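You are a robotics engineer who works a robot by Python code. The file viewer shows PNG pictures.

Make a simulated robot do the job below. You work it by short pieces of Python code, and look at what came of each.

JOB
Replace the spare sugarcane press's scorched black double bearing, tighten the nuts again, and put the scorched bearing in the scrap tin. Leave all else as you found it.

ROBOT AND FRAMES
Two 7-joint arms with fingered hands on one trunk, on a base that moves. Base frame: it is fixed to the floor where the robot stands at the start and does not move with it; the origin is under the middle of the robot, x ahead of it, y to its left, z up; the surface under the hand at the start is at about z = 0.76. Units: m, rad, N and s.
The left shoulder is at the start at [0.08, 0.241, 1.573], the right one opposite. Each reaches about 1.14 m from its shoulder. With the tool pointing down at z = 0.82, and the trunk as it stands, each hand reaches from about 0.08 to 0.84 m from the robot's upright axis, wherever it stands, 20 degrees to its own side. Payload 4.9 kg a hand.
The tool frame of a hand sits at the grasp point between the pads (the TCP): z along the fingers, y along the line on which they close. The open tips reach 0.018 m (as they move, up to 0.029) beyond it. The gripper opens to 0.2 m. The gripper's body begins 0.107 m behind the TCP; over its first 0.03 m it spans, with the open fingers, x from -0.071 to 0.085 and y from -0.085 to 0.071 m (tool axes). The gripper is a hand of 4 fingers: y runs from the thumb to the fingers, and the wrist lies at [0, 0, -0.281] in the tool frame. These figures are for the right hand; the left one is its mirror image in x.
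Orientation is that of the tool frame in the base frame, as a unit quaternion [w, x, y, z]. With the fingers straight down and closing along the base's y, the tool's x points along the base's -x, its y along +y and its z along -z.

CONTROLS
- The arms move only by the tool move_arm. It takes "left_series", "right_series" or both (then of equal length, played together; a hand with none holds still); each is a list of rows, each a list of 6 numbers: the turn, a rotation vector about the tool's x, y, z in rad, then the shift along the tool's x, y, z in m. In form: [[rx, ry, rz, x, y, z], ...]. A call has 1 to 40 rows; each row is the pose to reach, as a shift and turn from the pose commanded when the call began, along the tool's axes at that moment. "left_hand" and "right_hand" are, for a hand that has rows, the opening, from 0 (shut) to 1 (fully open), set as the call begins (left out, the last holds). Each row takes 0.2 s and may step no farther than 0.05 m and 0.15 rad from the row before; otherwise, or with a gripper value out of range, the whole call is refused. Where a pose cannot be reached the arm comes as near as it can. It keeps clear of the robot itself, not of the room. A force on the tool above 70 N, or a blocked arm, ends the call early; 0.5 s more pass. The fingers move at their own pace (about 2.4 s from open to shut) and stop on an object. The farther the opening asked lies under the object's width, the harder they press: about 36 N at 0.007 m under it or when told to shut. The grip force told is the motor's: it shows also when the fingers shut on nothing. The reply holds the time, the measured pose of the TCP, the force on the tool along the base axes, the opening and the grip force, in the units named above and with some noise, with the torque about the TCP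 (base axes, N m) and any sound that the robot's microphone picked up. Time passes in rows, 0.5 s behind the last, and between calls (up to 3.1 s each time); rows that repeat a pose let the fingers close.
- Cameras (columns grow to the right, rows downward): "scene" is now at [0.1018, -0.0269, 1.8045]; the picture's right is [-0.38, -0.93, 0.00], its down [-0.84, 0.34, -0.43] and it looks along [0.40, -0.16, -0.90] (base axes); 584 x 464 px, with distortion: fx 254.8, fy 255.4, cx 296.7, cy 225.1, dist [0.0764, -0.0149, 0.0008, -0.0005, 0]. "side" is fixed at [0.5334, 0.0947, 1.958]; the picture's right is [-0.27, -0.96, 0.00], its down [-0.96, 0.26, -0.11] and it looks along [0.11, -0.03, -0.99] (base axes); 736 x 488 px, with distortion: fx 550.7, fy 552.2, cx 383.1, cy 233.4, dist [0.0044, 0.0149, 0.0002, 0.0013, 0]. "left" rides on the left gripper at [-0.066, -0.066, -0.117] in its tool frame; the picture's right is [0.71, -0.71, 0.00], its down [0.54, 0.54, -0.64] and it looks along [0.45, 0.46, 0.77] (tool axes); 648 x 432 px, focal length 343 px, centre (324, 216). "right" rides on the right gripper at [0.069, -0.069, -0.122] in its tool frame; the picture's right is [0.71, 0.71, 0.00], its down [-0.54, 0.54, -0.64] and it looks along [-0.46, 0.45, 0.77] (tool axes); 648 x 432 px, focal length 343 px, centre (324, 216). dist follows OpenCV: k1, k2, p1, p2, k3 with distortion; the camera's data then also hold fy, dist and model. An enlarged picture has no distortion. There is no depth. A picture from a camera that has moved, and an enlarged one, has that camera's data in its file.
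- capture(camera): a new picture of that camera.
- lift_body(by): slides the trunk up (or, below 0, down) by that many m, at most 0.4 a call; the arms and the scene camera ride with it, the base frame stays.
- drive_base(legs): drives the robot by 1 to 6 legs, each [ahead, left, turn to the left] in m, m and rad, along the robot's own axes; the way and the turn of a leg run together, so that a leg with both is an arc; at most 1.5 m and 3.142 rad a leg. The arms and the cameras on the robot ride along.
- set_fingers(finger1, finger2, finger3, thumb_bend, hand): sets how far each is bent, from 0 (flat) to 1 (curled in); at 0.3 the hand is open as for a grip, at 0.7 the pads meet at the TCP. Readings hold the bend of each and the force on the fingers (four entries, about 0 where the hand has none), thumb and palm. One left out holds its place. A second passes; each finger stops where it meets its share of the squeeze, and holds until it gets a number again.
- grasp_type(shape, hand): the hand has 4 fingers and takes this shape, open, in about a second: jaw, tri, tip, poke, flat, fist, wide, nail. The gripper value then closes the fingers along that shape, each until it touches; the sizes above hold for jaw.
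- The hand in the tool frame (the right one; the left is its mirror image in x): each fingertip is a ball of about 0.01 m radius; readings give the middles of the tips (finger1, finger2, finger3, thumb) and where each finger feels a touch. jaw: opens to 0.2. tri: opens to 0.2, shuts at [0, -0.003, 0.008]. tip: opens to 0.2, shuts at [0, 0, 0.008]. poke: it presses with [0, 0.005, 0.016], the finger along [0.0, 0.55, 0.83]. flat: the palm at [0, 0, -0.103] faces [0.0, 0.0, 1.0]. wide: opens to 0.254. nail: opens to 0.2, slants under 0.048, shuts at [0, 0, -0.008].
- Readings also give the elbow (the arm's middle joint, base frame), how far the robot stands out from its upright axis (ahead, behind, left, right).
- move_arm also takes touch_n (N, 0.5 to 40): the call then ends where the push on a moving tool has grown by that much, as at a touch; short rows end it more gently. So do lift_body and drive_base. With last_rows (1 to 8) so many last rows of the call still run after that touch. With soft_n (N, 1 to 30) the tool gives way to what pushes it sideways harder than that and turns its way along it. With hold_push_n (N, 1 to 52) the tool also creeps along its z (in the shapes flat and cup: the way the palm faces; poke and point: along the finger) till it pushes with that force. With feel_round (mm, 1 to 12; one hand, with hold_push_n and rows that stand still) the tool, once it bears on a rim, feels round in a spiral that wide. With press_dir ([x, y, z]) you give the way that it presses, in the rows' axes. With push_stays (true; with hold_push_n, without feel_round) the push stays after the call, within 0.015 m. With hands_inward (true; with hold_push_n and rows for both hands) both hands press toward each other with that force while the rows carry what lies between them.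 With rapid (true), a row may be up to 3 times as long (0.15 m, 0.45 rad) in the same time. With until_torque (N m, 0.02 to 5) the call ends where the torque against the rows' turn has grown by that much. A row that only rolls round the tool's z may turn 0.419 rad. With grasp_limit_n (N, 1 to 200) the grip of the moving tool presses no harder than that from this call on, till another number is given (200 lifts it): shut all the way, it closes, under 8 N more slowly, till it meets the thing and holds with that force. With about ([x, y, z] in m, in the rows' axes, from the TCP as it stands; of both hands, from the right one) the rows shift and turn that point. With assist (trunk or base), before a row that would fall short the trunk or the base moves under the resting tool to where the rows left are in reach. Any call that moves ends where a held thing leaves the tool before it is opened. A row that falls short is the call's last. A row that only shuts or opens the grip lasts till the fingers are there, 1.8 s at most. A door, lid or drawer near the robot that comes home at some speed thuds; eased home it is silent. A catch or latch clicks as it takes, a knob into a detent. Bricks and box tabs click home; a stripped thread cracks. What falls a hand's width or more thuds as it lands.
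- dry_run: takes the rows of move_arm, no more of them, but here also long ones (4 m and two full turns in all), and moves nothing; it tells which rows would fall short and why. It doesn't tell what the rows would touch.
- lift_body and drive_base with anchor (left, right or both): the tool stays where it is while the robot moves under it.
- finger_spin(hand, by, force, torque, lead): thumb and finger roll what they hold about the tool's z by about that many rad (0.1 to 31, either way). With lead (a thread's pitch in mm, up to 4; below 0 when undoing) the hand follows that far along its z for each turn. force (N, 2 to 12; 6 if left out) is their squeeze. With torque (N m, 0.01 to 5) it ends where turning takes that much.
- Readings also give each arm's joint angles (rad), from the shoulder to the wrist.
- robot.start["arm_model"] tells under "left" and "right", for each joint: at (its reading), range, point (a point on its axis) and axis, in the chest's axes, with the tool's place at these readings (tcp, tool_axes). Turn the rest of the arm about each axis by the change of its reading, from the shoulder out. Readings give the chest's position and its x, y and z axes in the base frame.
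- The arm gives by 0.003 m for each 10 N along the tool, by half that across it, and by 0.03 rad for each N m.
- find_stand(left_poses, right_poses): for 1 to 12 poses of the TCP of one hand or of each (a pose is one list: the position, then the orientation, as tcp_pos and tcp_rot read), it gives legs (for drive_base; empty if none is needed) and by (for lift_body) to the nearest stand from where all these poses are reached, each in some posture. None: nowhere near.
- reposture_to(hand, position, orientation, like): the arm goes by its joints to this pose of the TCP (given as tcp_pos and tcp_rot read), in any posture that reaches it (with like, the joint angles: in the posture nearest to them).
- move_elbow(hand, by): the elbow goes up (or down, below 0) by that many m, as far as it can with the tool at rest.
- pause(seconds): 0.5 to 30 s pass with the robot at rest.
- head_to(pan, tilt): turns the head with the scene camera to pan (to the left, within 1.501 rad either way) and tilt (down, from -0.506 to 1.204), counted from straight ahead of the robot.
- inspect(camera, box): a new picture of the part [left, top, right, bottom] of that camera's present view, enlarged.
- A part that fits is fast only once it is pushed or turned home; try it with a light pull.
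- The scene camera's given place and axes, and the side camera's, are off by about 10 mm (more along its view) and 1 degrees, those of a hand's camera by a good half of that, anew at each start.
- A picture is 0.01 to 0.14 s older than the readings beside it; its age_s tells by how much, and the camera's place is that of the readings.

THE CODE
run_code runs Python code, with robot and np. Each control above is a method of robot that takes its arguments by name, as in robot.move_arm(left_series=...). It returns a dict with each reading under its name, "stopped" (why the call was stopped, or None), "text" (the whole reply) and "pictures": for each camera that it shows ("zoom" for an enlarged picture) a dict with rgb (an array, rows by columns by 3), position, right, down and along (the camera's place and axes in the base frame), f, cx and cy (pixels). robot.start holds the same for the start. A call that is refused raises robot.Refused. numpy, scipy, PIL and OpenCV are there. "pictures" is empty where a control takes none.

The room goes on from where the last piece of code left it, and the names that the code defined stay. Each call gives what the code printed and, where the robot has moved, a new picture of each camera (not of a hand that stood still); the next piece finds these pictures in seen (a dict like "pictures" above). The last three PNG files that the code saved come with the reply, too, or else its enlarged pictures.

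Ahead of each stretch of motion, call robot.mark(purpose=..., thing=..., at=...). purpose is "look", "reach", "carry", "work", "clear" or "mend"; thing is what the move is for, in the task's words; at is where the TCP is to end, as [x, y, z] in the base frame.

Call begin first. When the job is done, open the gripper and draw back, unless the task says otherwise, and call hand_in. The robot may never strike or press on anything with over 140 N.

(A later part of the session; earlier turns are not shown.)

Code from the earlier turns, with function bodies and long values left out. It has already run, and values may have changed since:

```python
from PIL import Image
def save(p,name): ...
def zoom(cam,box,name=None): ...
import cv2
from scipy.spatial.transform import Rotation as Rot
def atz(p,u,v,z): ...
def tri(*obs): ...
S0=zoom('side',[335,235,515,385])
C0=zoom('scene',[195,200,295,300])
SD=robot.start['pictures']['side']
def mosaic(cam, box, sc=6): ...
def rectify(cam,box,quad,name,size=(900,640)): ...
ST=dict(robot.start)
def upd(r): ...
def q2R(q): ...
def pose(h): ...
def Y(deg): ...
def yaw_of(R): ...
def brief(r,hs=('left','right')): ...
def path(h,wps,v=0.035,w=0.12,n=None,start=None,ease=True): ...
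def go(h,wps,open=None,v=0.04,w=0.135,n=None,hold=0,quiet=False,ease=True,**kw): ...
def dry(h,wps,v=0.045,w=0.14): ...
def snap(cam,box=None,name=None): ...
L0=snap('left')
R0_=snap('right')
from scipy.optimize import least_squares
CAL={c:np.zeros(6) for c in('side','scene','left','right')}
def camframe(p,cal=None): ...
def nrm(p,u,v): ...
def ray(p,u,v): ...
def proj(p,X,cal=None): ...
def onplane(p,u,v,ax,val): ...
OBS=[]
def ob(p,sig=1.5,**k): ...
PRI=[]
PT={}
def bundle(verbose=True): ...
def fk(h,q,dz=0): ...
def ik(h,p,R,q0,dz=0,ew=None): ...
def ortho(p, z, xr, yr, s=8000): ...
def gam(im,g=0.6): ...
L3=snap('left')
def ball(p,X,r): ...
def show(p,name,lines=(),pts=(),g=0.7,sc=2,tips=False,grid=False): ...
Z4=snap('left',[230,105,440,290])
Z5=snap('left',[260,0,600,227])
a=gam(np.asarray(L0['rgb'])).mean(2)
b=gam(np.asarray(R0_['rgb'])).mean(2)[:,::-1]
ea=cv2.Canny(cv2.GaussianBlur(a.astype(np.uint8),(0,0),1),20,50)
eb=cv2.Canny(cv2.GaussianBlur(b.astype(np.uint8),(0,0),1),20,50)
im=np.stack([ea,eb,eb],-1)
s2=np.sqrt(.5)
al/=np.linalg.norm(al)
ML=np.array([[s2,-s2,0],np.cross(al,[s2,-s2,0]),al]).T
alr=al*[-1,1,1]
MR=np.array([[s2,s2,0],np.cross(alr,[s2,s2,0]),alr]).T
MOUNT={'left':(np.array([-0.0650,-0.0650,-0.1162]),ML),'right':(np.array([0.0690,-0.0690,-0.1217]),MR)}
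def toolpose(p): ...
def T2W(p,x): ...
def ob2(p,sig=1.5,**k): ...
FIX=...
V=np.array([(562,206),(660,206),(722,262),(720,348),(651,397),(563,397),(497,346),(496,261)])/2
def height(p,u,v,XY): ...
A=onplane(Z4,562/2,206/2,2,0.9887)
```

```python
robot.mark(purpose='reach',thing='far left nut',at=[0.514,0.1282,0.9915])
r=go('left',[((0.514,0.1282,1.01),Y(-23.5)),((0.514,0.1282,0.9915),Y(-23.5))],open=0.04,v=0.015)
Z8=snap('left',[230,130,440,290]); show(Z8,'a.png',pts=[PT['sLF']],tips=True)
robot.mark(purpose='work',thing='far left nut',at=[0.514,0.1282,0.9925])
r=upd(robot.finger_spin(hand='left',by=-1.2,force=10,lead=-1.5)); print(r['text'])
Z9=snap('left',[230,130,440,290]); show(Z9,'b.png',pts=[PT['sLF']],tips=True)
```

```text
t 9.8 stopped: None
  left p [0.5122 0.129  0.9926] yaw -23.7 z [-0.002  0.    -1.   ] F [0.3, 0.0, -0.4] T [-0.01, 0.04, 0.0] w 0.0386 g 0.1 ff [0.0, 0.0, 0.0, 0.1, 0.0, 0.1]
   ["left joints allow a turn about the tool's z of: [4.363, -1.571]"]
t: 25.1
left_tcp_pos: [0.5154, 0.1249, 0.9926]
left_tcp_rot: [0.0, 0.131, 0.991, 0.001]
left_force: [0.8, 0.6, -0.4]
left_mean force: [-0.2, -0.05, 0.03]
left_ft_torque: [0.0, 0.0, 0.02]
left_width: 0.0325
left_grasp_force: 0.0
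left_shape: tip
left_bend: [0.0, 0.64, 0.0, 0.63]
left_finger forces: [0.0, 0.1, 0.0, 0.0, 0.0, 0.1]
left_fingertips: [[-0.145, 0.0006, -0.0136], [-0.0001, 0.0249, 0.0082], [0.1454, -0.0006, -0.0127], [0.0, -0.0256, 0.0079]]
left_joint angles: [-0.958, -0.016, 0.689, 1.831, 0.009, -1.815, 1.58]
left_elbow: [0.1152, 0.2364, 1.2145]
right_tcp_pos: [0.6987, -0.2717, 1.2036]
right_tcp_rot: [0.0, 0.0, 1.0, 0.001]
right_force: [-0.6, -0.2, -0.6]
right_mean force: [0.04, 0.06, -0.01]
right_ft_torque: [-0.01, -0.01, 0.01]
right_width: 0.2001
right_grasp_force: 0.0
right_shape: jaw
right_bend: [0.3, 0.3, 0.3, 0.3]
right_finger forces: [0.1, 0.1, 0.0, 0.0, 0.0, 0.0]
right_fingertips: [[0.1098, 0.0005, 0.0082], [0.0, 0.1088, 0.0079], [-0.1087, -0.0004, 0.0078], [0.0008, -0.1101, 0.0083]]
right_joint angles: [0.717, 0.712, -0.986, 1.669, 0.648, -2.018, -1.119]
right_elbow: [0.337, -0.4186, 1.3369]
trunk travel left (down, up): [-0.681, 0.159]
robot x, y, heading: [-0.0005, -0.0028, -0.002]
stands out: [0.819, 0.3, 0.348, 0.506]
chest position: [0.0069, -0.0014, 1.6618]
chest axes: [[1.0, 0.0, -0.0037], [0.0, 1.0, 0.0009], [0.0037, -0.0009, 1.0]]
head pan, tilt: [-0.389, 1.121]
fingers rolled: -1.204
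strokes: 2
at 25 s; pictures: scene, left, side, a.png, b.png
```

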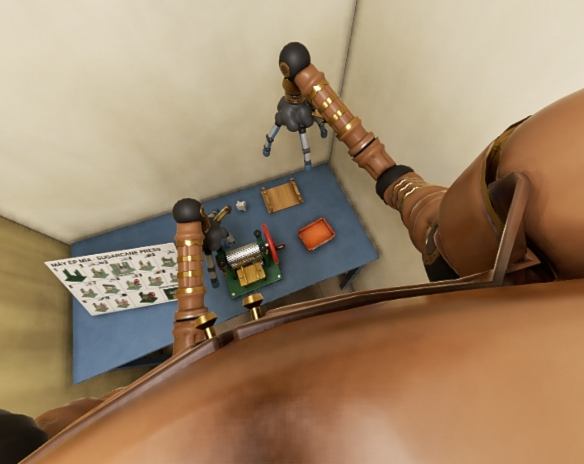

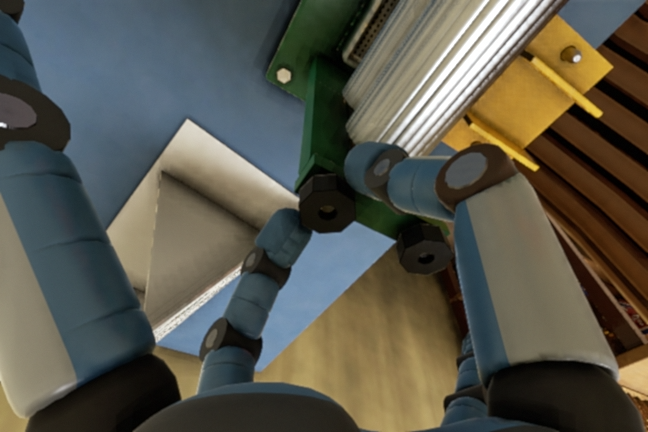

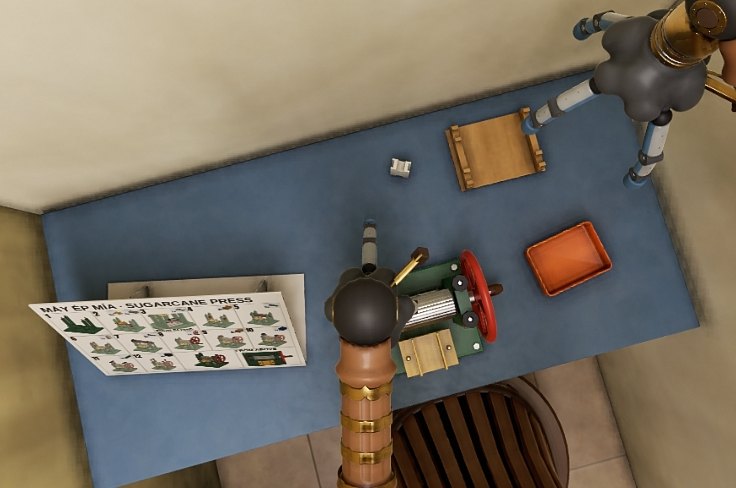

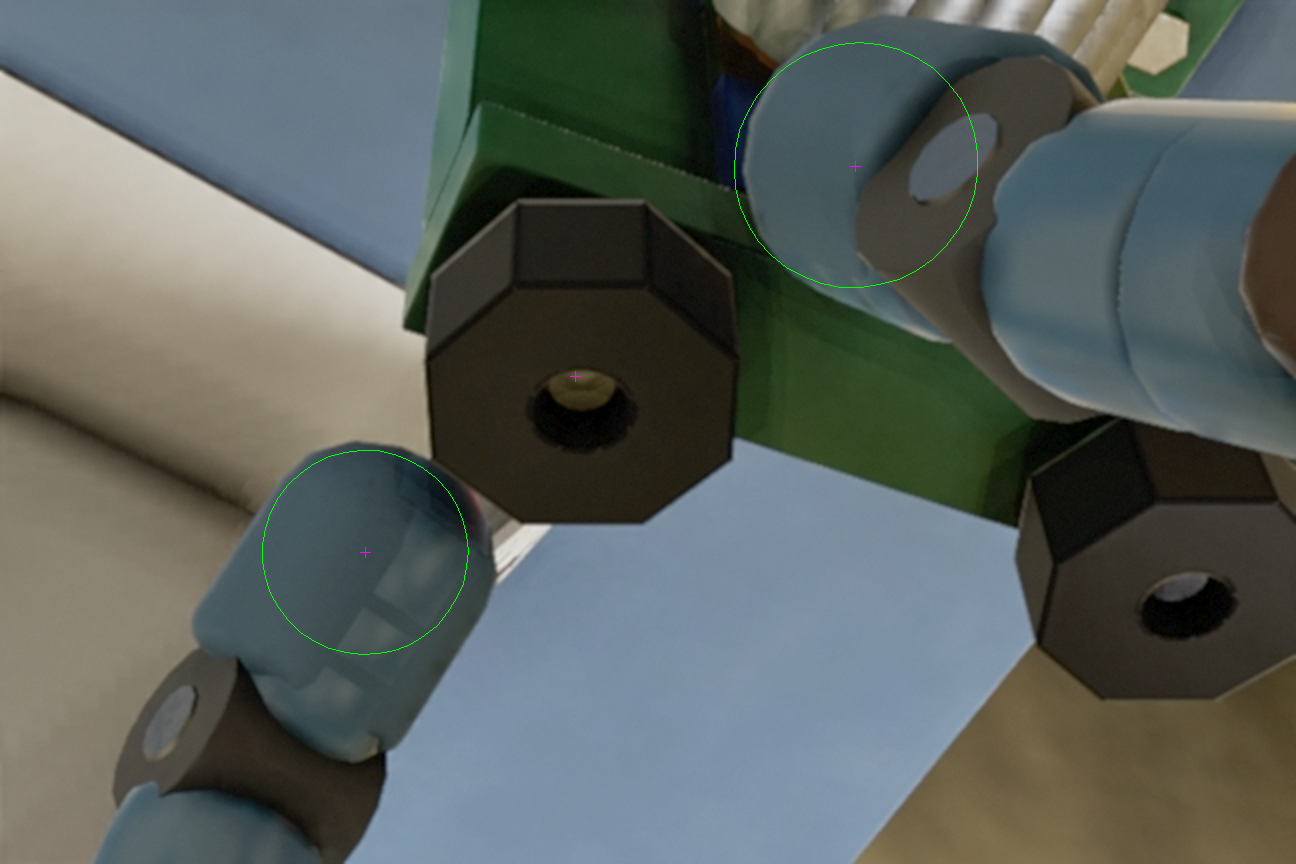

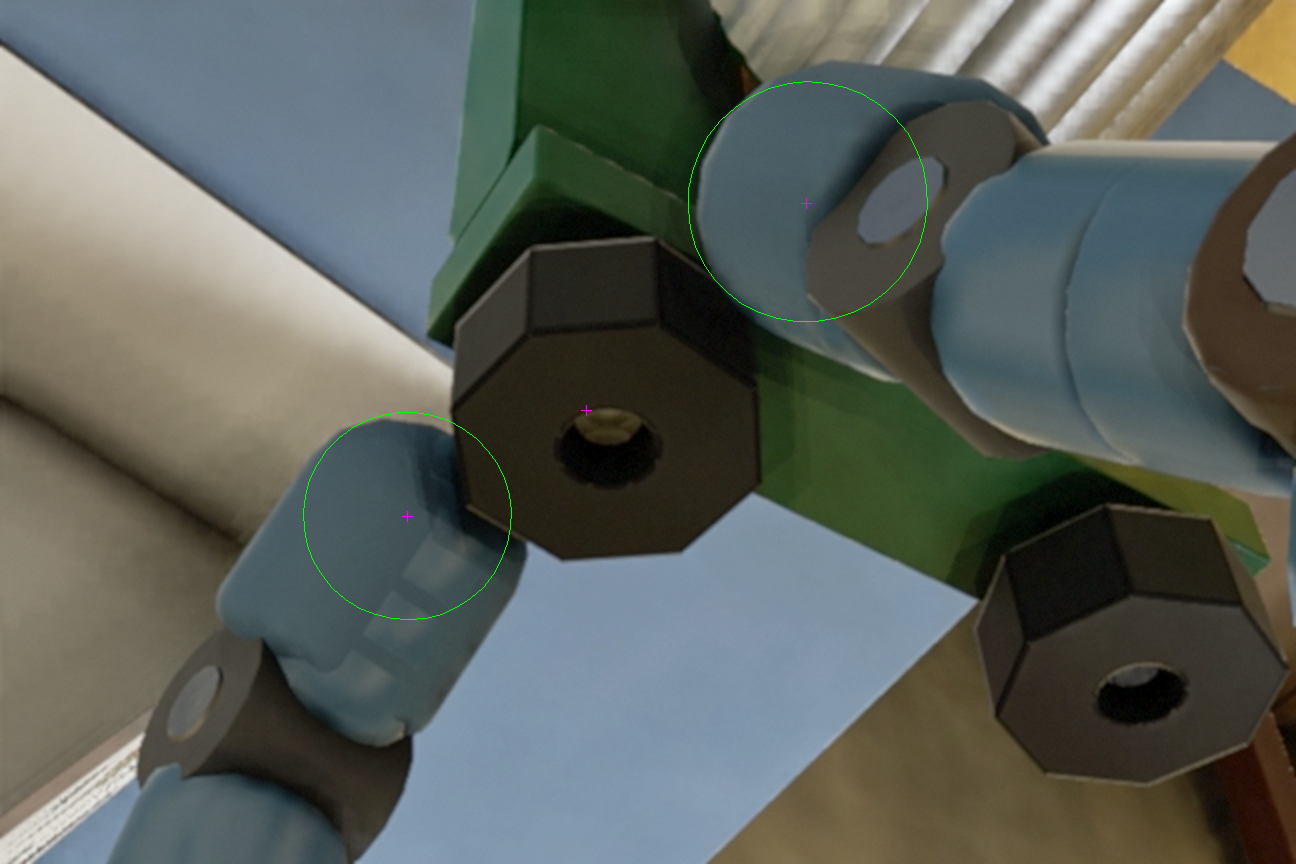

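```python
def fitnut(p,V,R=0.0145,z0=0.9887,fixz=None,sc=2):
    V=np.array(V,float)/sc;Q=np.array([onplane(p,u,v,2,z0) for u,v in V]);c=Q.mean(0)
    a=np.arctan2(Q[:,1]-c[1],Q[:,0]-c[0]);a0=np.angle(np.exp(8j*a).mean())/8;k=np.round((a-a0)/(np.pi/4))
    def f(x):
        z,r=(x[2],R) if fixz is None else (fixz,x[2])
        X=np.stack([x[0]+r*np.cos(x[3]+k*np.pi/4),x[1]+r*np.sin(x[3]+k*np.pi/4),np.full(len(k),z)],1);return (proj(p,X)-V).ravel()
    s=least_squares(f,[c[0],c[1],z0 if fixz is None else R,a0],x_scale=[.01,.01,.01,1]);return s.x[:3],round(np.degrees(s.x[3]),1),round(float(np.abs(s.fun).max()),1)
A8=[(515,285),(648,286),(739,356),(732,460),(643,522),(527,522),(432,456),(426,353)]
A9=[(529,332),(659,324),(755,383),(760,485),(681,551),(564,560),(468,506),(452,409)]
B8=[(1152,500),(1276,501),(1215,698),(1102,698),(1039,645),(1058,563)]
B9=[(1130,594),(1240,603),(1287,671),(1251,745),(1147,782),(1047,773),(996,715),(1028,642)]
for p,V in((Z4,V*2),(Z8,A8),(Z9,A9),(Z8,B8),(Z9,B9)):
    print(fitnut(p,V),fitnut(p,V,fixz=0.9887),toolpose(p)[0])
```

```text
(array([0.5139, 0.1284, 0.9883]), np.float64(-0.9), 1.9) (array([0.514 , 0.1282, 0.0145]), np.float64(-0.9), 1.9) [0.5151 0.1264 1.0273]
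(array([0.513 , 0.1288, 0.9891]), np.float64(-1.0), 2.6) (array([0.5129, 0.1291, 0.0145]), np.float64(-1.0), 2.6) [0.5116 0.128  0.9936]
(array([0.512 , 0.1277, 0.9902]), np.float64(13.3), 1.9) (array([0.5114, 0.1287, 0.0147]), np.float64(13.3), 1.9) [0.515  0.1238 0.995 ]
(array([0.4464, 0.1394, 0.9786]), np.float64(22.4), 15.3) (array([0.454 , 0.1318, 0.0134]), np.float64(22.4), 15.3) [0.5116 0.128  0.9936]
(array([0.4492, 0.1287, 0.9901]), np.float64(-0.6), 2.1) (array([0.4479, 0.1297, 0.0147]), np.float64(-0.6), 2.1) [0.515  0.1238 0.995 ]
at 25 s; pictures: none, as the robot has not moved
```

```python
def rollrows(h,dyaw,dp=(0,0,0),pre=0,post=0,step=0.41,dp_late=None):
    """pure roll about the tool z (yaw in deg, + = anticlockwise from above) with a shift dp in base axes"""
    P,R=pose(h);th=-np.radians(dyaw);n=max(1,int(np.ceil(abs(th)/step+0.9)))
    wt=np.ones(n)
    if n>2: wt[0]=wt[-1]=0.55
    s=np.cumsum(wt)/wt.sum();d=R.inv().apply(dp)
    rows=[[0.]*6]*pre+[[0,0,float(th*t),*map(float,d*t)] for t in s]
    return rows+[rows[-1]]*post
def mv(h,rows,open=None,quiet=False,**kw):
    a={h+'_series':rows}
    if open is not None: a[h+'_hand']=float(open/0.2)
    r=upd(robot.move_arm(**a,**kw))
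    if not quiet:
        brief(r,(h,))
        if h+'_mean force' in r: print('   mean',r[h+'_mean force'])
    return r
print(robot.dry_run(left_series=rollrows('left',-219,(0,0,0.003)))['text'])
robot.mark(purpose='reach',thing='far left nut',at=[0.5135,0.1285,0.995])
r=go('left',[((0.5135,0.1285,1.018),None)],v=0.02)
r=upd(robot.grasp_type(shape='jaw',hand='left'))
y0=yaw_of(pose('left')[1])
r=mv('left',rollrows('left',-234.2-y0),open=0.04);print(ST['left_joint angles'],ST['left_fingertips'])
Z10=snap('left',[220,110,440,290]); show(Z10,'a.png',pts=[PT['sLF']],tips=True)
```

```text
every row is in reach
left fingertips at the last pose, as now bent (base frame): [[0.431, 0.242, 1.009], [0.496, 0.111, 0.988], [0.602, 0.008, 1.009], [0.536, 0.14, 0.988]]
t 26.0 stopped: None
  left p [0.5144 0.1299 1.0194] yaw -15.1 z [ 0.     0.002 -1.   ] F [0.1, -0.6, -1.0] T [0.01, 0.05, -0.01] w 0.0325 g 0.0 ff [0.0, 0.1, 0.0, 0.0, 0.0, 0.0]
   ["left joints allow a turn about the tool's z of: [4.538, -1.396]"]
t 29.7 stopped: None
  left p [0.5141 0.1289 1.0189] yaw 125.7 z [ 0.001  0.002 -1.   ] F [-0.3, -0.1, -0.2] T [0.02, -0.03, -0.01] w 0.046 g 6.6 ff [0.0, 0.0, 0.0, 0.1, 0.0, 0.1]
   ["left joints allow a turn about the tool's z of: [0.698, -5.236]"]
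[-0.826, -0.009, 0.565, 1.887, 0.002, -1.878, -2.257] [[-0.0273, 0.0007, 0.0068], [-0.0006, 0.026, 0.0067], [0.0273, 0.0003, 0.007], [0.0002, -0.035, 0.0067]]
at 30 s; pictures: scene, left, side, a.png
```

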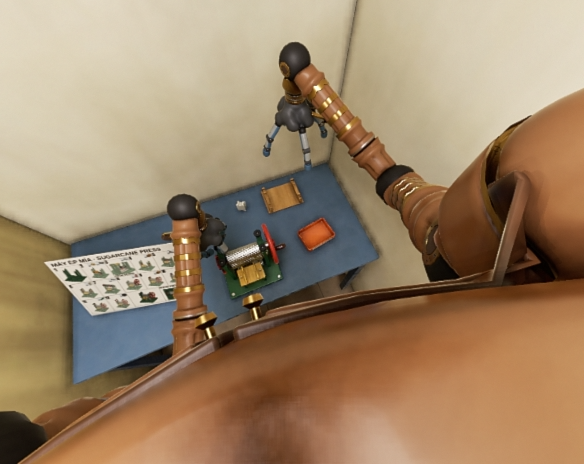

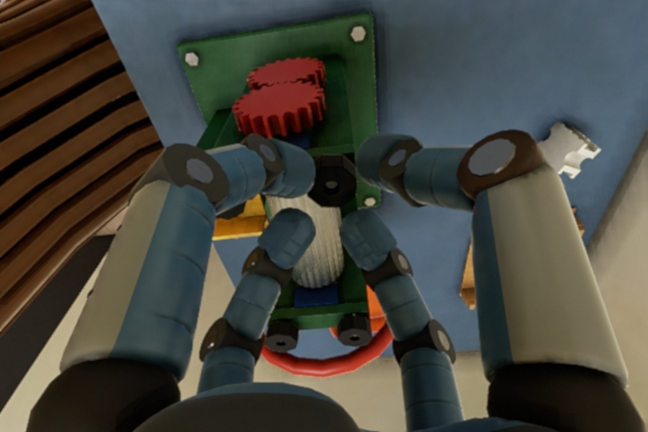

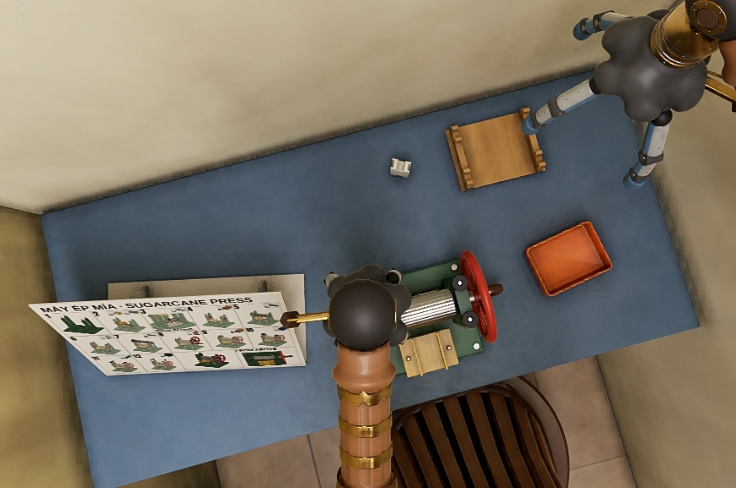

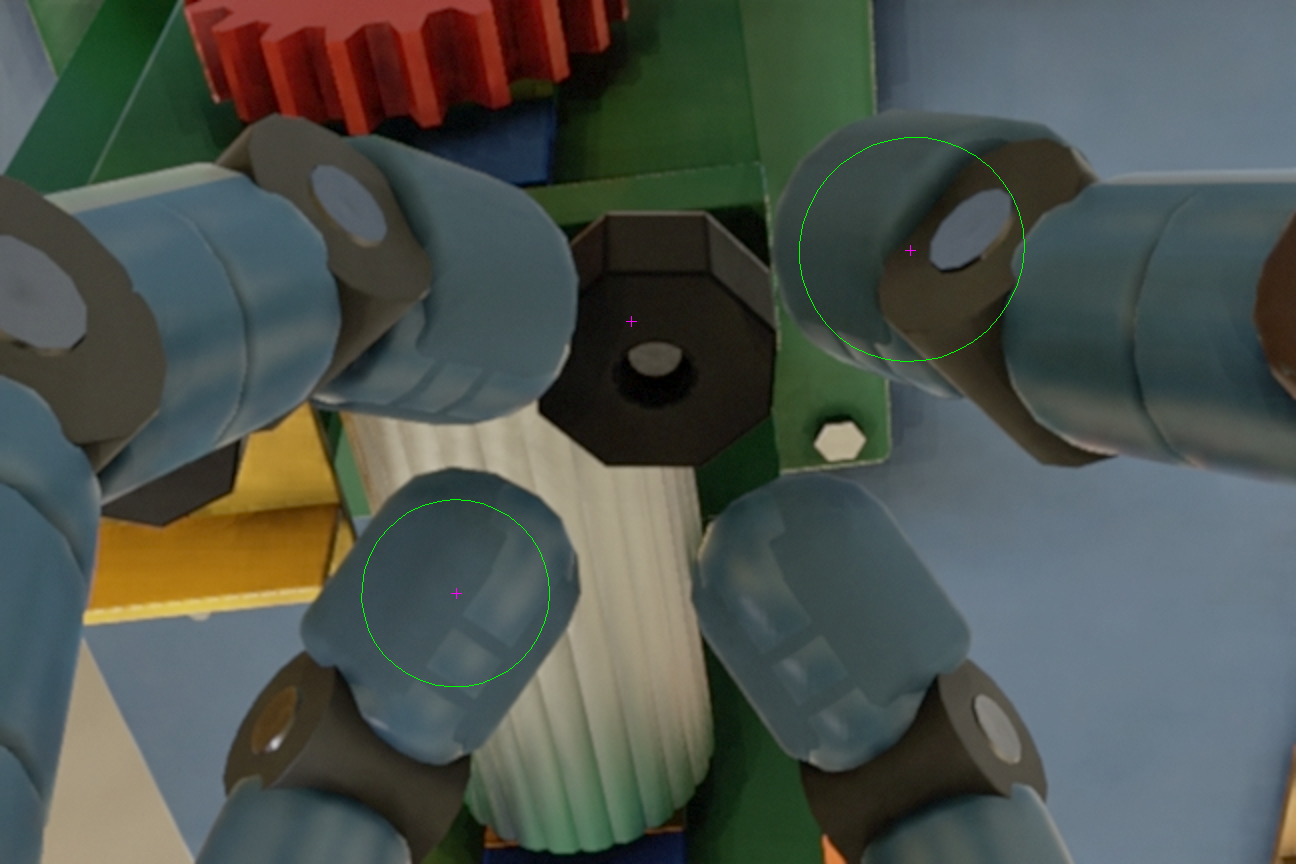

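```python
Z11=snap('left',[170,0,400,153]); show(Z11,'a.png',pts=list(PT.values()))
Z12=snap('left',[220,170,430,385]); show(Z12,'b.png',pts=list(PT.values()))
Z13=snap('left',[520,105,625,190]); show(Z13,'c.png')
print(toolpose(Z10)[0],toolpose(Z11)[0])
```

```text
[0.5141 0.1306 1.0182] [0.5141 0.1306 1.0182]
at 30 s; pictures: a.png, b.png, c.png
```

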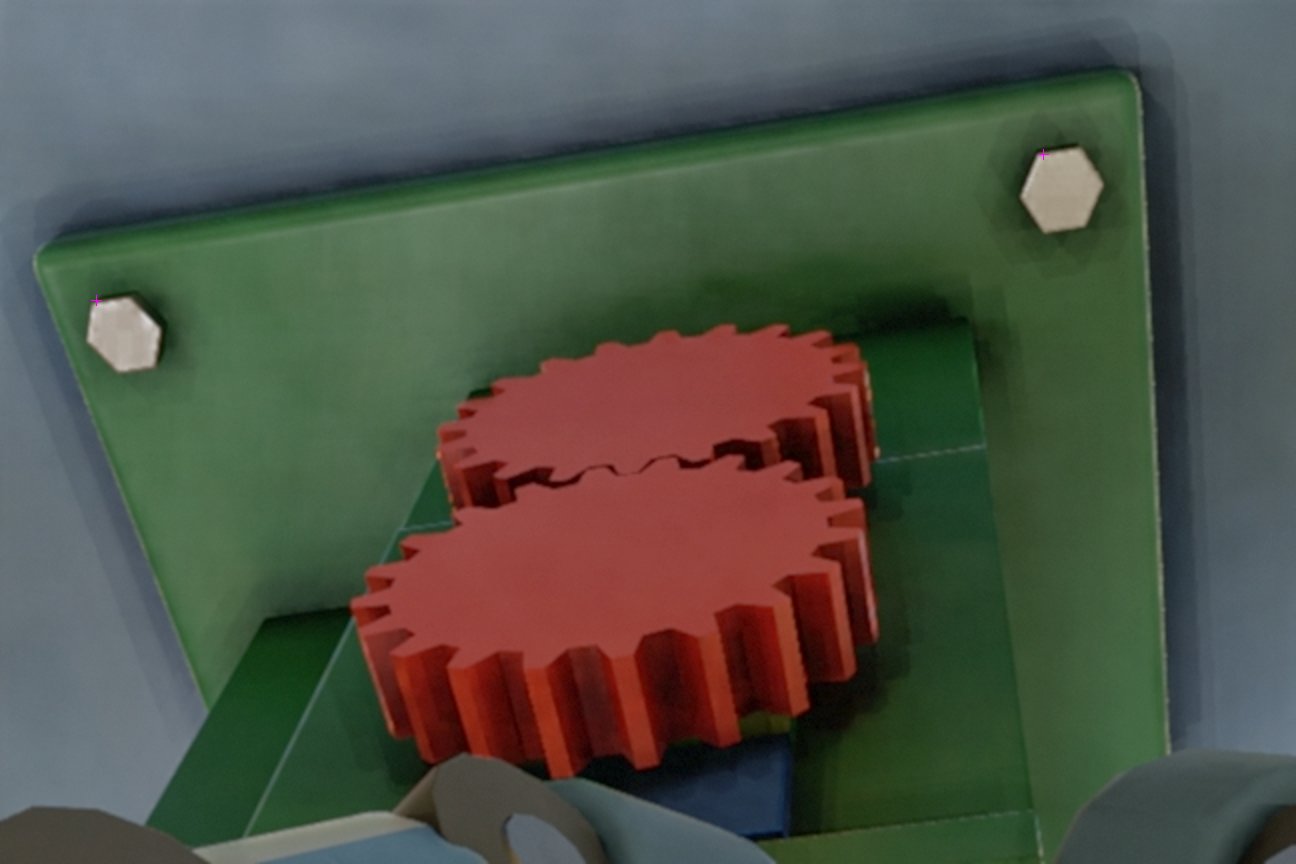

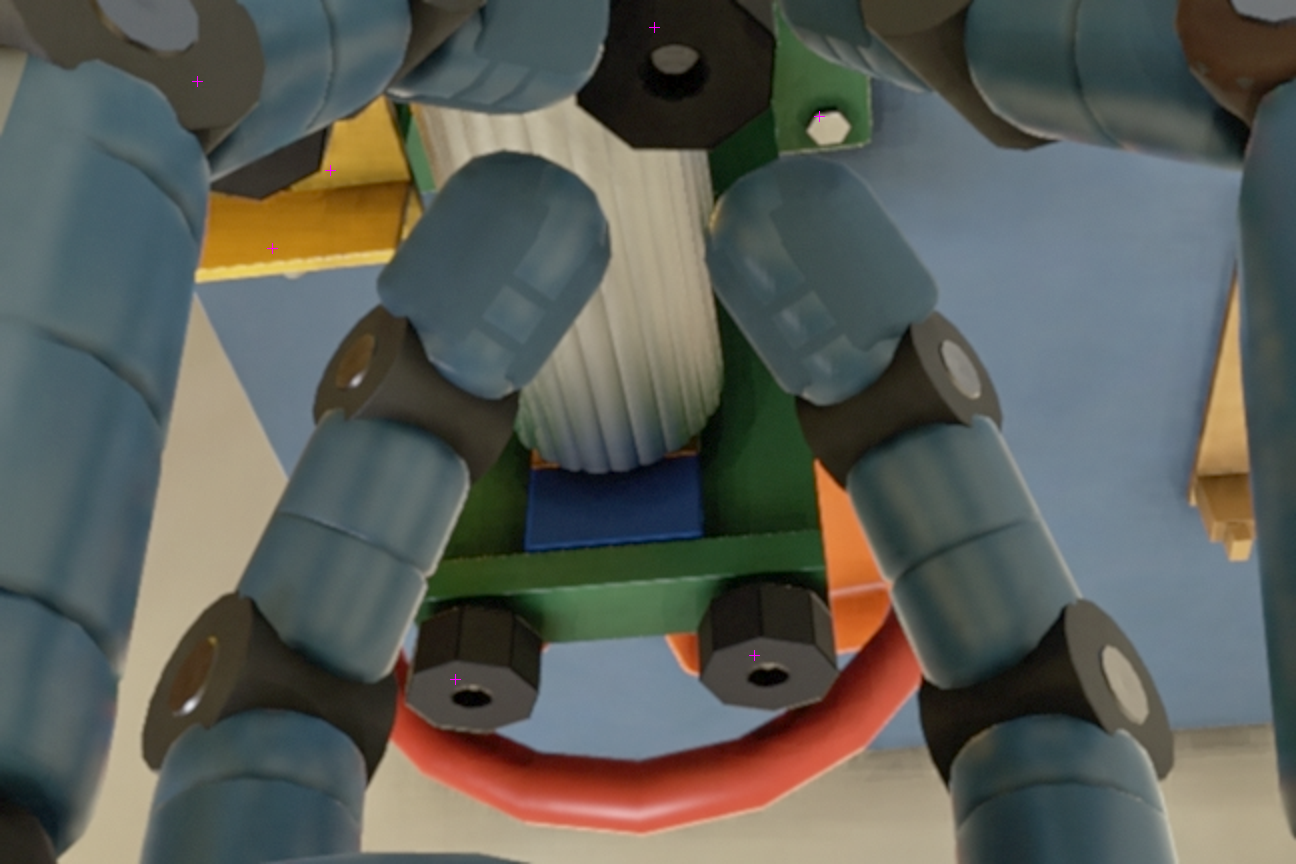

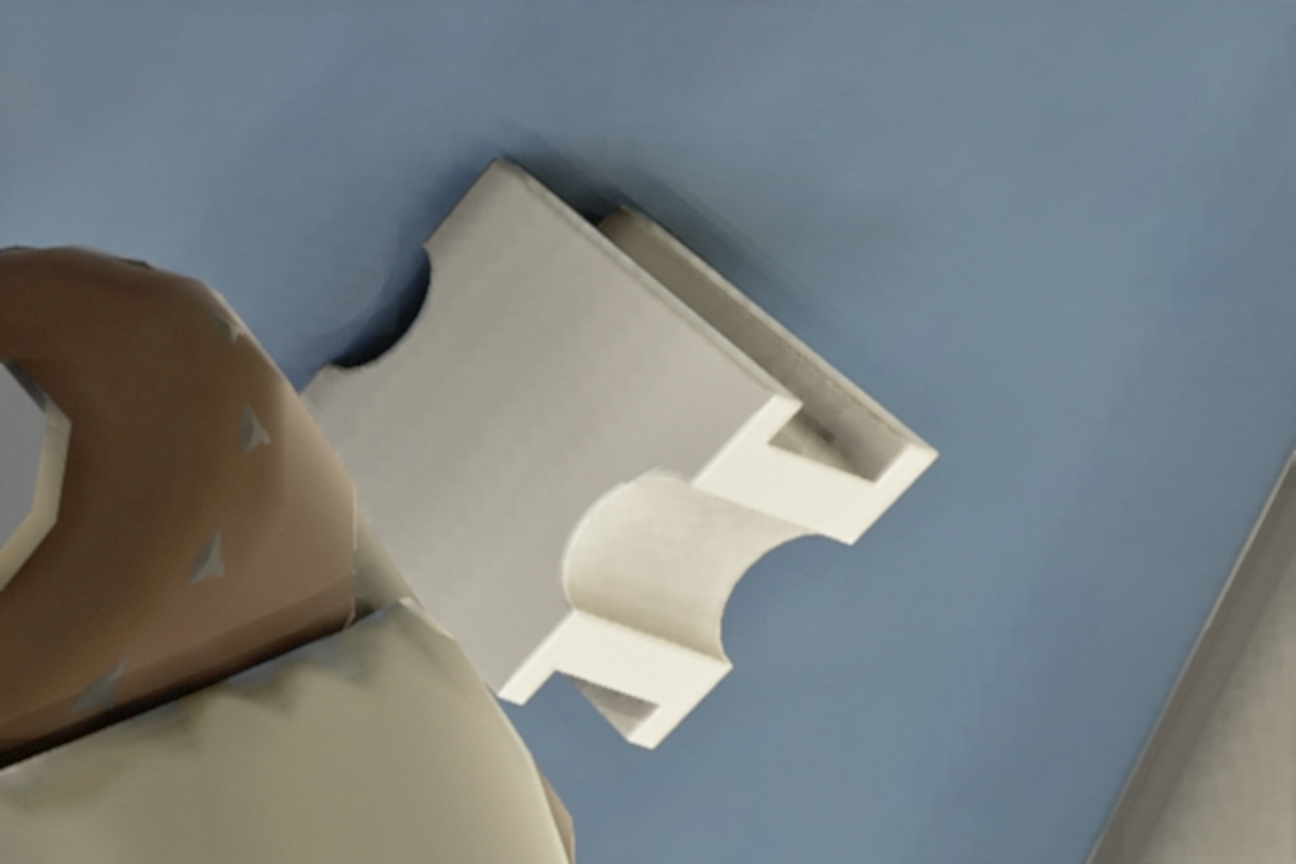

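```python
S1=snap('side',[340,125,462,206]); show(S1,'a.png',g=1)
R1=snap('right',[345,135,450,205]); show(R1,'b.png')
R2=snap('right',[440,0,648,139]); show(R2,'c.png',pts=list(PT.values()))
```

```text
at 30 s; pictures: a.png, b.png, c.png
```

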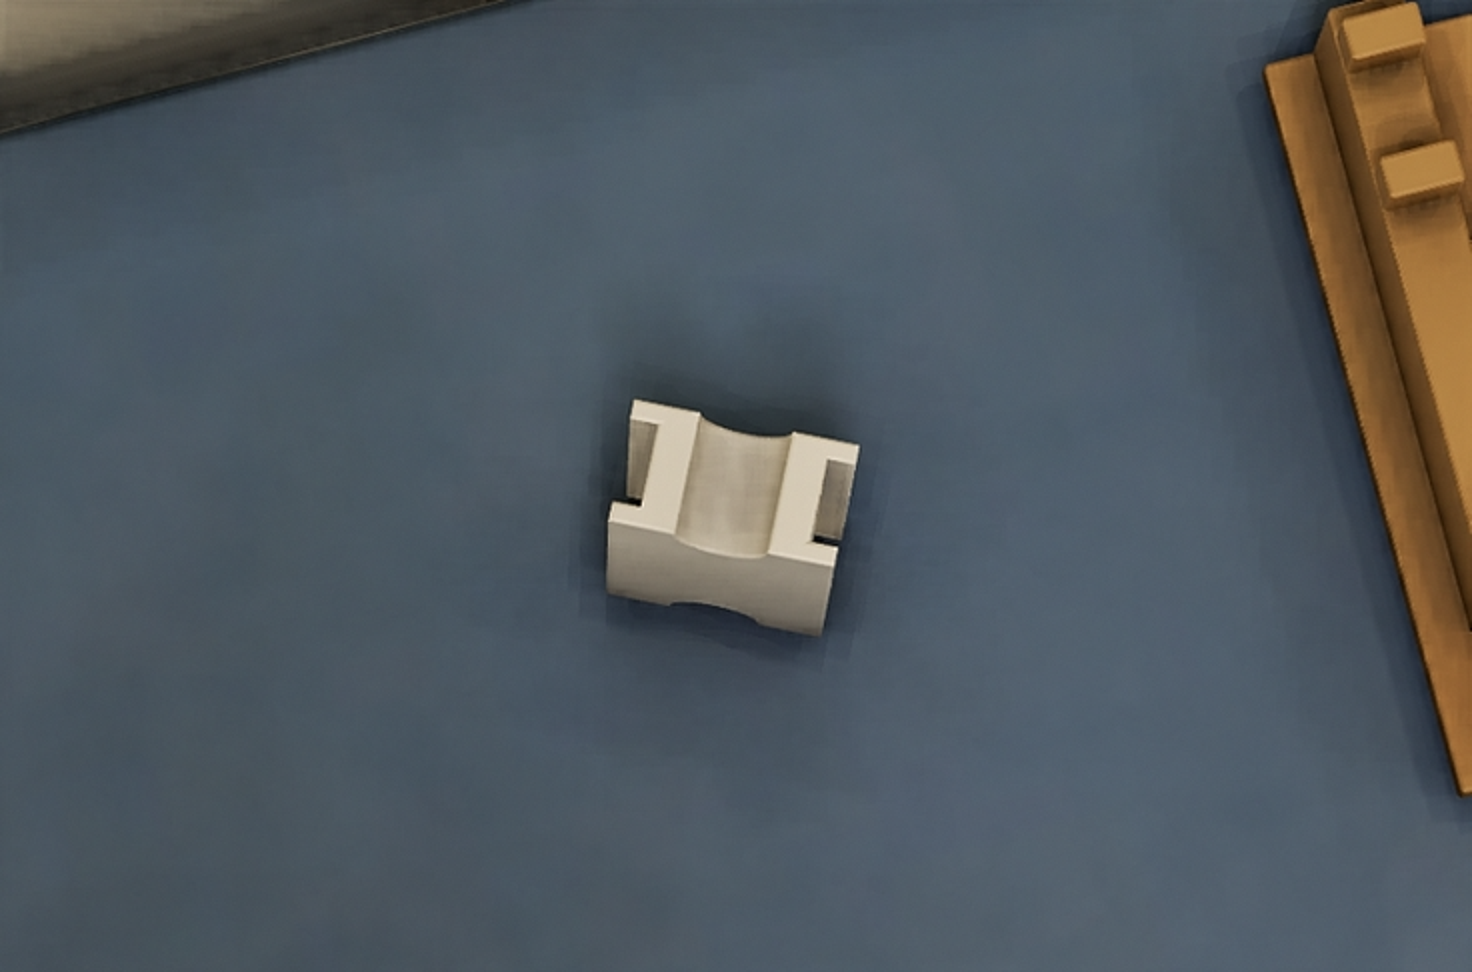

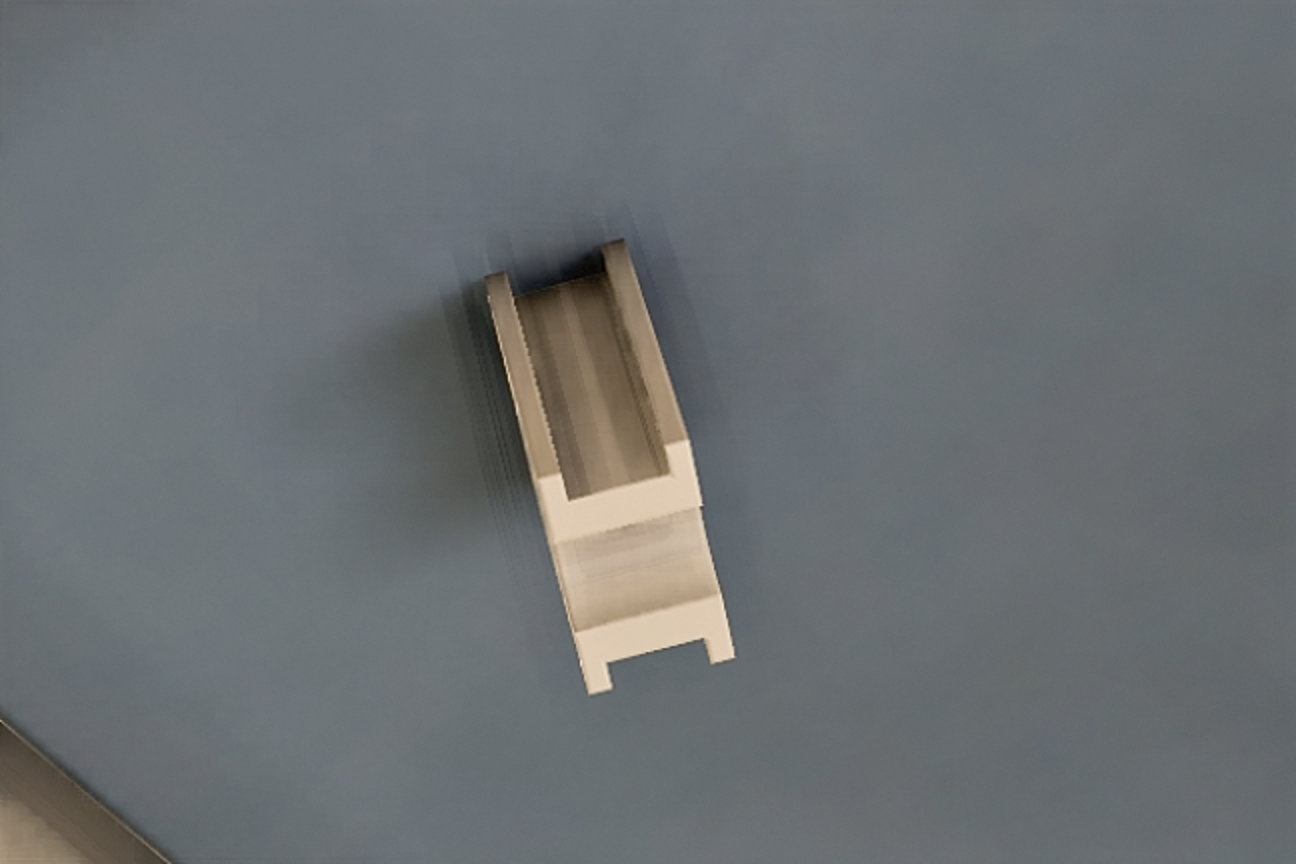

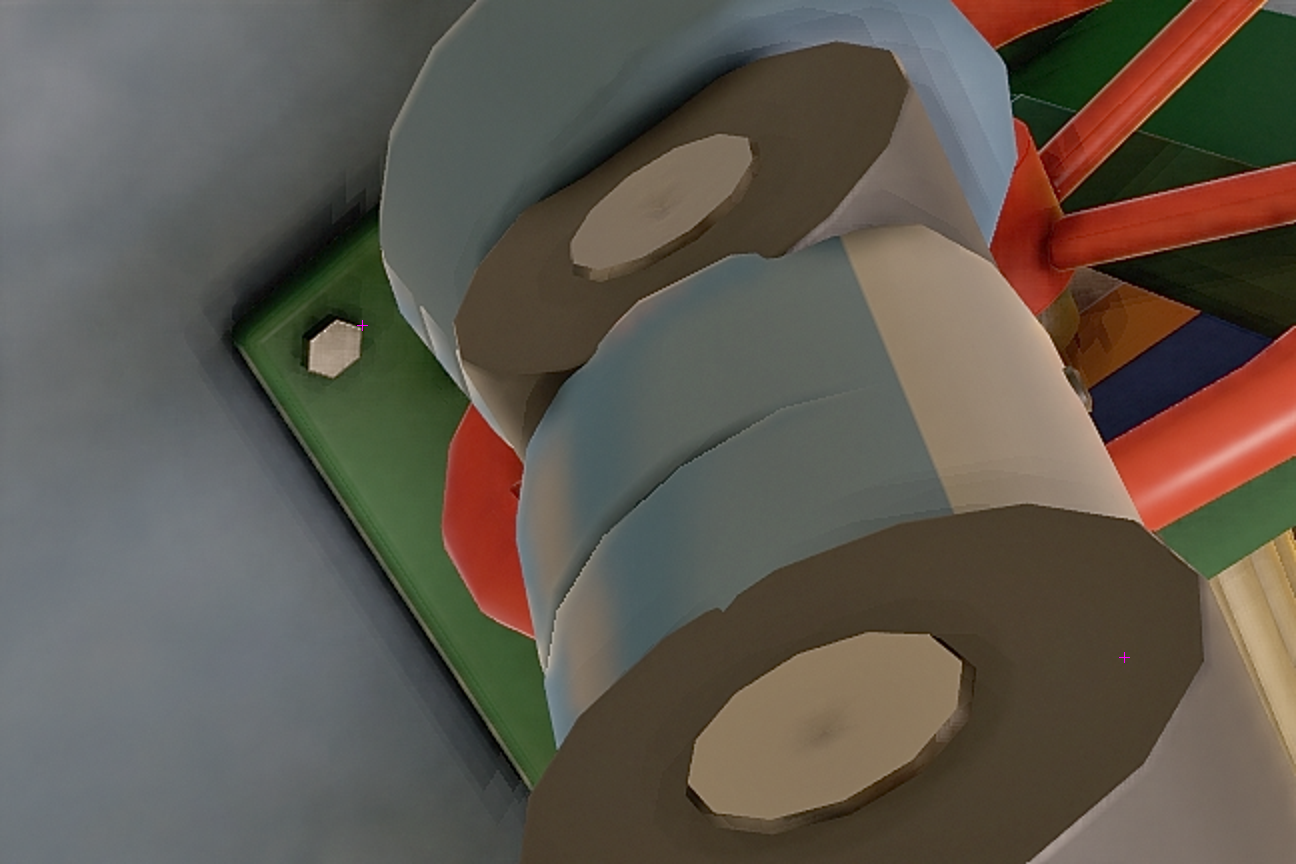

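```python
ob2(S1,1.5,qFL=(634,401),qFR=(859,446),qNR=(835,565),qNL=(609,521),qNL0=(608,593),qNR0=(821,635))
ob2(Z13,2,qNL=(779,393),qFL=(938,454),qFR=(652,748),qNR=(499,695),qNL0=(499,159))
ob2(R1,2,qFR=(537,479),qNR=(689,439),qNL=(735,657),qFL=(589,694),qNR0=(623,239))
ob2(R2,1.5,bRF=(334,349))
ob2(Z11,1.2,bLN=(124,335),bLF=(1062,190)); ob2(Z10,1.2,bRF=(839,441),sLF=(655,352))
ob2(Z12,1.5,nRN=(473,696),nRF=(769,676)); ob2(Z8,1.5,sLF=(582,383),nLN=(1188,603),bLN=(1155,44)); ob2(Z9,1.5,nLN=(1141,690))
PRI.append(lambda P:np.r_[(P['nRN']-P['sRN'])[:2],(P['nRF']-P['sRF'])[:2],(P['nLN']-P['sLN'])[:2],P['nRN'][2]-P['nLN'][2],P['nRF'][2]-P['nLN'][2]]/0.0002)
PRI.append(lambda P:np.r_[[P[a][2]-P['qFL'][2] for a in('qFR','qNR','qNL')],P['qNL0'][2]-P['qNR0'][2],(P['qNL0']-P['qNL'])[:2],(P['qNR0']-P['qNR'])[:2]]/0.0002)
PT['nRN']=PT['sRN']+[0,0,.003];PT['nRF']=PT['sRF']+[0,0,.003];PT['nLN']=PT['sLN']+[0,0,.003]
VIEW={}
def vkey(p): return (p['cam'],)+tuple(np.round(p['position'],4))
def camframe(p,cal=None,view=None):
    c=(cal or CAL)[p['cam']]
    if '_M' not in p:
        M=np.array([p['right'],p['down'],p['along']],float).T;U,_,Vt=np.linalg.svd(M);p['_M']=U@Vt
    M=p['_M'];o=np.array(p['position'])+M@c[:3];M=M@Rot.from_rotvec(c[3:]).as_matrix()
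    v=(VIEW if view is None else view).get(vkey(p))
    if v is not None: o=o+v[:3];M=Rot.from_rotvec(v[3:]).as_matrix()@M
    return o,M
def toolpose(p,raw=True):
    o,M=camframe(p,{p['cam']:np.zeros(6)},{} if raw else None);t,Mm=MOUNT[p['cam']];R=M@Mm.T
    return o-R@t,Rot.from_matrix(R)
def bundle(verbose=True,only=None):
    names=sorted({o[0] for o in OBS}); cams=list(CAL); vs=sorted({vkey(o[1]) for o in OBS if o[1]['cam'] in('left','right')})
    for n in names:
        if n not in PT:
            oo=[(p,u,v) for m,p,u,v,s in OBS if m==n]
            PT[n]=tri(*oo)[0] if len(oo)>1 else onplane(*oo[0],2,0.78)
    x0=np.r_[np.concatenate([CAL[c] for c in cams]),np.concatenate([PT[n] for n in names]),np.concatenate([VIEW.get(k,np.zeros(6)) for k in vs])]
    N=[nrm(p,u,v) for n,p,u,v,s in OBS];k0=24+3*len(names);K=[vkey(o[1]) for o in OBS]
    def un(x): return {c:x[6*i:6*i+6] for i,c in enumerate(cams)},{n:x[24+3*i:27+3*i] for i,n in enumerate(names)},{k:x[k0+6*i:k0+6*i+6] for i,k in enumerate(vs)}
    def res(x):
        cal,P,V=un(x);R=[];cf={}
        for (n,p,u,v,s),q,k in zip(OBS,N,K):
            if k not in cf: cf[k]=camframe(p,cal,V)
            o,M=cf[k];d=(P[n]-o)@M;R+=list((d[:2]/d[2]-q)*p['f']/s)
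        for p,u,v,X,s in FIX:
            o,M=camframe(p,cal,{});d=(X-o)@M;R+=list((d[:2]/d[2]*p['f']+[p['cx']-u,p['cy']-v])/s)
        for c in cams:
            k=1 if c in('side','scene') else .55
            R+=list(cal[c]/(k*np.array([.008,.008,.014,.012,.012,.012])))
        for k in vs: R+=list(V[k]/np.array([.0008]*3+[.002]*3))
        for f in PRI: R+=list(np.atleast_1d(f(P)))
        return np.array(R)
    s=least_squares(res,x0,x_scale=0.01,loss='soft_l1',f_scale=2,max_nfev=15); cal,P,V=un(s.x);CAL.update(cal);PT.update(P);VIEW.update(V)
    if verbose:
        cov=np.sqrt(np.diag(np.linalg.pinv(s.jac.T@s.jac)));cs,ps,_=un(cov)
        for c in cams: print(c,CAL[c],'+-',cs[c])
        for n in names:
            if only is None or n.startswith(only): print(n,PT[n],'+-',ps[n])
        if only is None:
            for k in vs: print(k[0],np.array(k[1:]),VIEW[k])
        for i,o in enumerate(OBS):
            e=s.fun[2*i:2*i+2]
            if np.abs(e).max()>1.8: print('  res',o[0],o[1]['cam'],o[1].get('id'),(e*o[4]).round(1))
        k=2*len(OBS);print('fix res',s.fun[k:k+2*len(FIX)].round(1))
bundle()
print(np.linalg.norm(PT['qFL']-PT['qFR']),np.linalg.norm(PT['qNL']-PT['qNR']),np.linalg.norm(PT['qFL']-PT['qNL']),np.linalg.norm(PT['qFR']-PT['qNR']))
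```

```text
side [-0.0013  0.0095  0.0231  0.     -0.0047  0.0097] +- [0.0033 0.0033 0.0043 0.003  0.0031 0.0041]
scene [-0.0001  0.0034 -0.0119 -0.0147 -0.0016  0.0039] +- [0.0055 0.0055 0.0062 0.0058 0.0058 0.0052]
left [-0.0021 -0.0036 -0.0136 -0.0023  0.0009  0.0001] +- [0.0007 0.0008 0.0012 0.0029 0.003  0.0033]
right [ 0.0008 -0.0024 -0.005   0.0021  0.0018  0.0001] +- [0.0015 0.0014 0.0019 0.0045 0.0047 0.0042]
bLF [0.5486 0.1525 0.7734] +- [0.0008 0.0011 0.0025]
bLN [0.3787 0.1559 0.7733] +- [0.0013 0.0012 0.0025]
bRF [ 0.5442 -0.0558  0.7734] +- [0.0012 0.0012 0.0025]
bRN [ 0.3748 -0.0522  0.7733] +- [0.0017 0.0015 0.0025]
nLN [0.4505 0.129  0.9889] +- [0.001  0.001  0.0013]
nRF [ 0.5117 -0.0289  0.989 ] +- [0.001  0.001  0.0014]
nRN [ 0.4484 -0.0277  0.9889] +- [0.0012 0.0012 0.0014]
pL [0.4013 0.0909 0.8864] +- [0.0013 0.0011 0.0021]
pR [0.3999 0.0117 0.8864] +- [0.0013 0.001  0.0021]
qFL [0.793  0.0082 0.8159] +- [0.0016 0.0014 0.0023]
qFR [ 0.7748 -0.0269  0.8159] +- [0.0016 0.0014 0.0023]
qNL [0.774  0.0184 0.8159] +- [0.0015 0.0014 0.0023]
qNL0 [0.774  0.0184 0.76  ] +- [0.0016 0.0014 0.0027]
qNR [ 0.7557 -0.0169  0.8159] +- [0.0015 0.0014 0.0023]
qNR0 [ 0.7557 -0.0169  0.76  ] +- [0.0015 0.0014 0.0027]
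sLF [0.5148 0.1274 0.9861] +- [0.0006 0.0009 0.0014]
sLN [0.4505 0.129  0.9861] +- [0.001  0.001  0.0014]
sRF [ 0.5117 -0.0289  0.9861] +- [0.001  0.001  0.0014]
sRN [ 0.4484 -0.0278  0.9861] +- [0.0012 0.0012 0.0014]
left [0.5286 0.2207 1.1349] [-0.0007  0.0027  0.0009  0.0003 -0.0008 -0.0011]
left [0.5453 0.0427 1.11  ] [ 0.0003 -0.0003 -0.     -0.0002 -0.0006 -0.    ]
left [0.5492 0.0418 1.144 ] [-0.0002  0.0003 -0.0002  0.0002 -0.0001  0.0001]
left [0.5609 0.0442 1.1112] [ 0.001   0.0005 -0.0005  0.     -0.0004 -0.0003]
left [0.6625 0.0591 1.1721] [-0.0002  0.0001  0.      0.0002  0.0002 -0.0002]
right [ 0.6314 -0.3405  1.3265] [-0.0021  0.0001 -0.0004 -0.0001  0.0022  0.0013]
  res pR left 5 [0.1 4.7]
fix res [ 1.6  0.7 -0.2  1.4  2.1 -0.1  0.4 -0.2 -1.4  0.6 -0.5  0.7]
0.0395210123073387 0.0397217887875839 0.021626619208120607 0.02149824083624607
at 30 s; pictures: none, as the robot has not moved
```

```python
r=go('left',[((0.5146,0.1270,0.9945),None)],v=0.012)
Z14=snap('left',[240,130,420,280]); show(Z14,'a.png',pts=[PT['sLF']],tips=True)
robot.mark(purpose='work',thing='far left nut',at=[0.5146,0.127,0.997])
r=mv('left',[[0]*6]*5,open=0.0,grasp_limit_n=16,soft_n=2); print(ST['left_fingertips'])
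Z15=snap('left',[240,130,420,280]); show(Z15,'b.png',pts=[PT['sLF']],tips=True); print(r['text'][-400:])
```

```text
t 31.1 stopped: None
  left p [0.5143 0.1255 0.9953] yaw 125.9 z [-0.004  0.    -1.   ] F [0.7, -0.9, 3.8] T [-0.06, 0.1, -0.01] w 0.0405 g 0.0 ff [0.0, 3.6, 0.0, 0.1, 0.1, 0.0]
   ["left joints allow a turn about the tool's z of: [0.698, -5.236]"]
t 33.2 stopped: None
  left p [0.5153 0.127  0.9959] yaw 126.0 z [ 0.003  0.001 -1.   ] F [2.6, -0.2, -0.9] T [0.0, -0.07, 0.01] w 0.0235 g 15.8 ff [12.5, 13.7, 15.0, 0.1, 16.0, 0.0]
   ["left joints allow a turn about the tool's z of: [0.698, -5.236]"]
   mean [1.24, -0.47, 0.59]
[[-0.0197, -0.0002, 0.0069], [0.0001, 0.0209, 0.007], [0.0222, 0.001, 0.0079], [0.0001, -0.021, 0.0083]]
-2.018, -1.119]
right_elbow: [0.337, -0.4186, 1.3369]
left joints allow a turn about the tool's z of: [0.698, -5.236]
trunk travel left (down, up): [-0.681, 0.159]
robot x, y, heading: [-0.0005, -0.0028, -0.002]
stands out: [0.82, 0.3, 0.35, 0.506]
chest position: [0.0081, -0.0009, 1.6615]
chest axes: [[1.0, 0.0, -0.0041], [0.0, 1.0, 0.0009], [0.0041, -0.0009, 1.0]]
head pan, tilt: [-0.389, 1.121]
at 33 s; pictures: scene, left, side, a.png, b.png
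```

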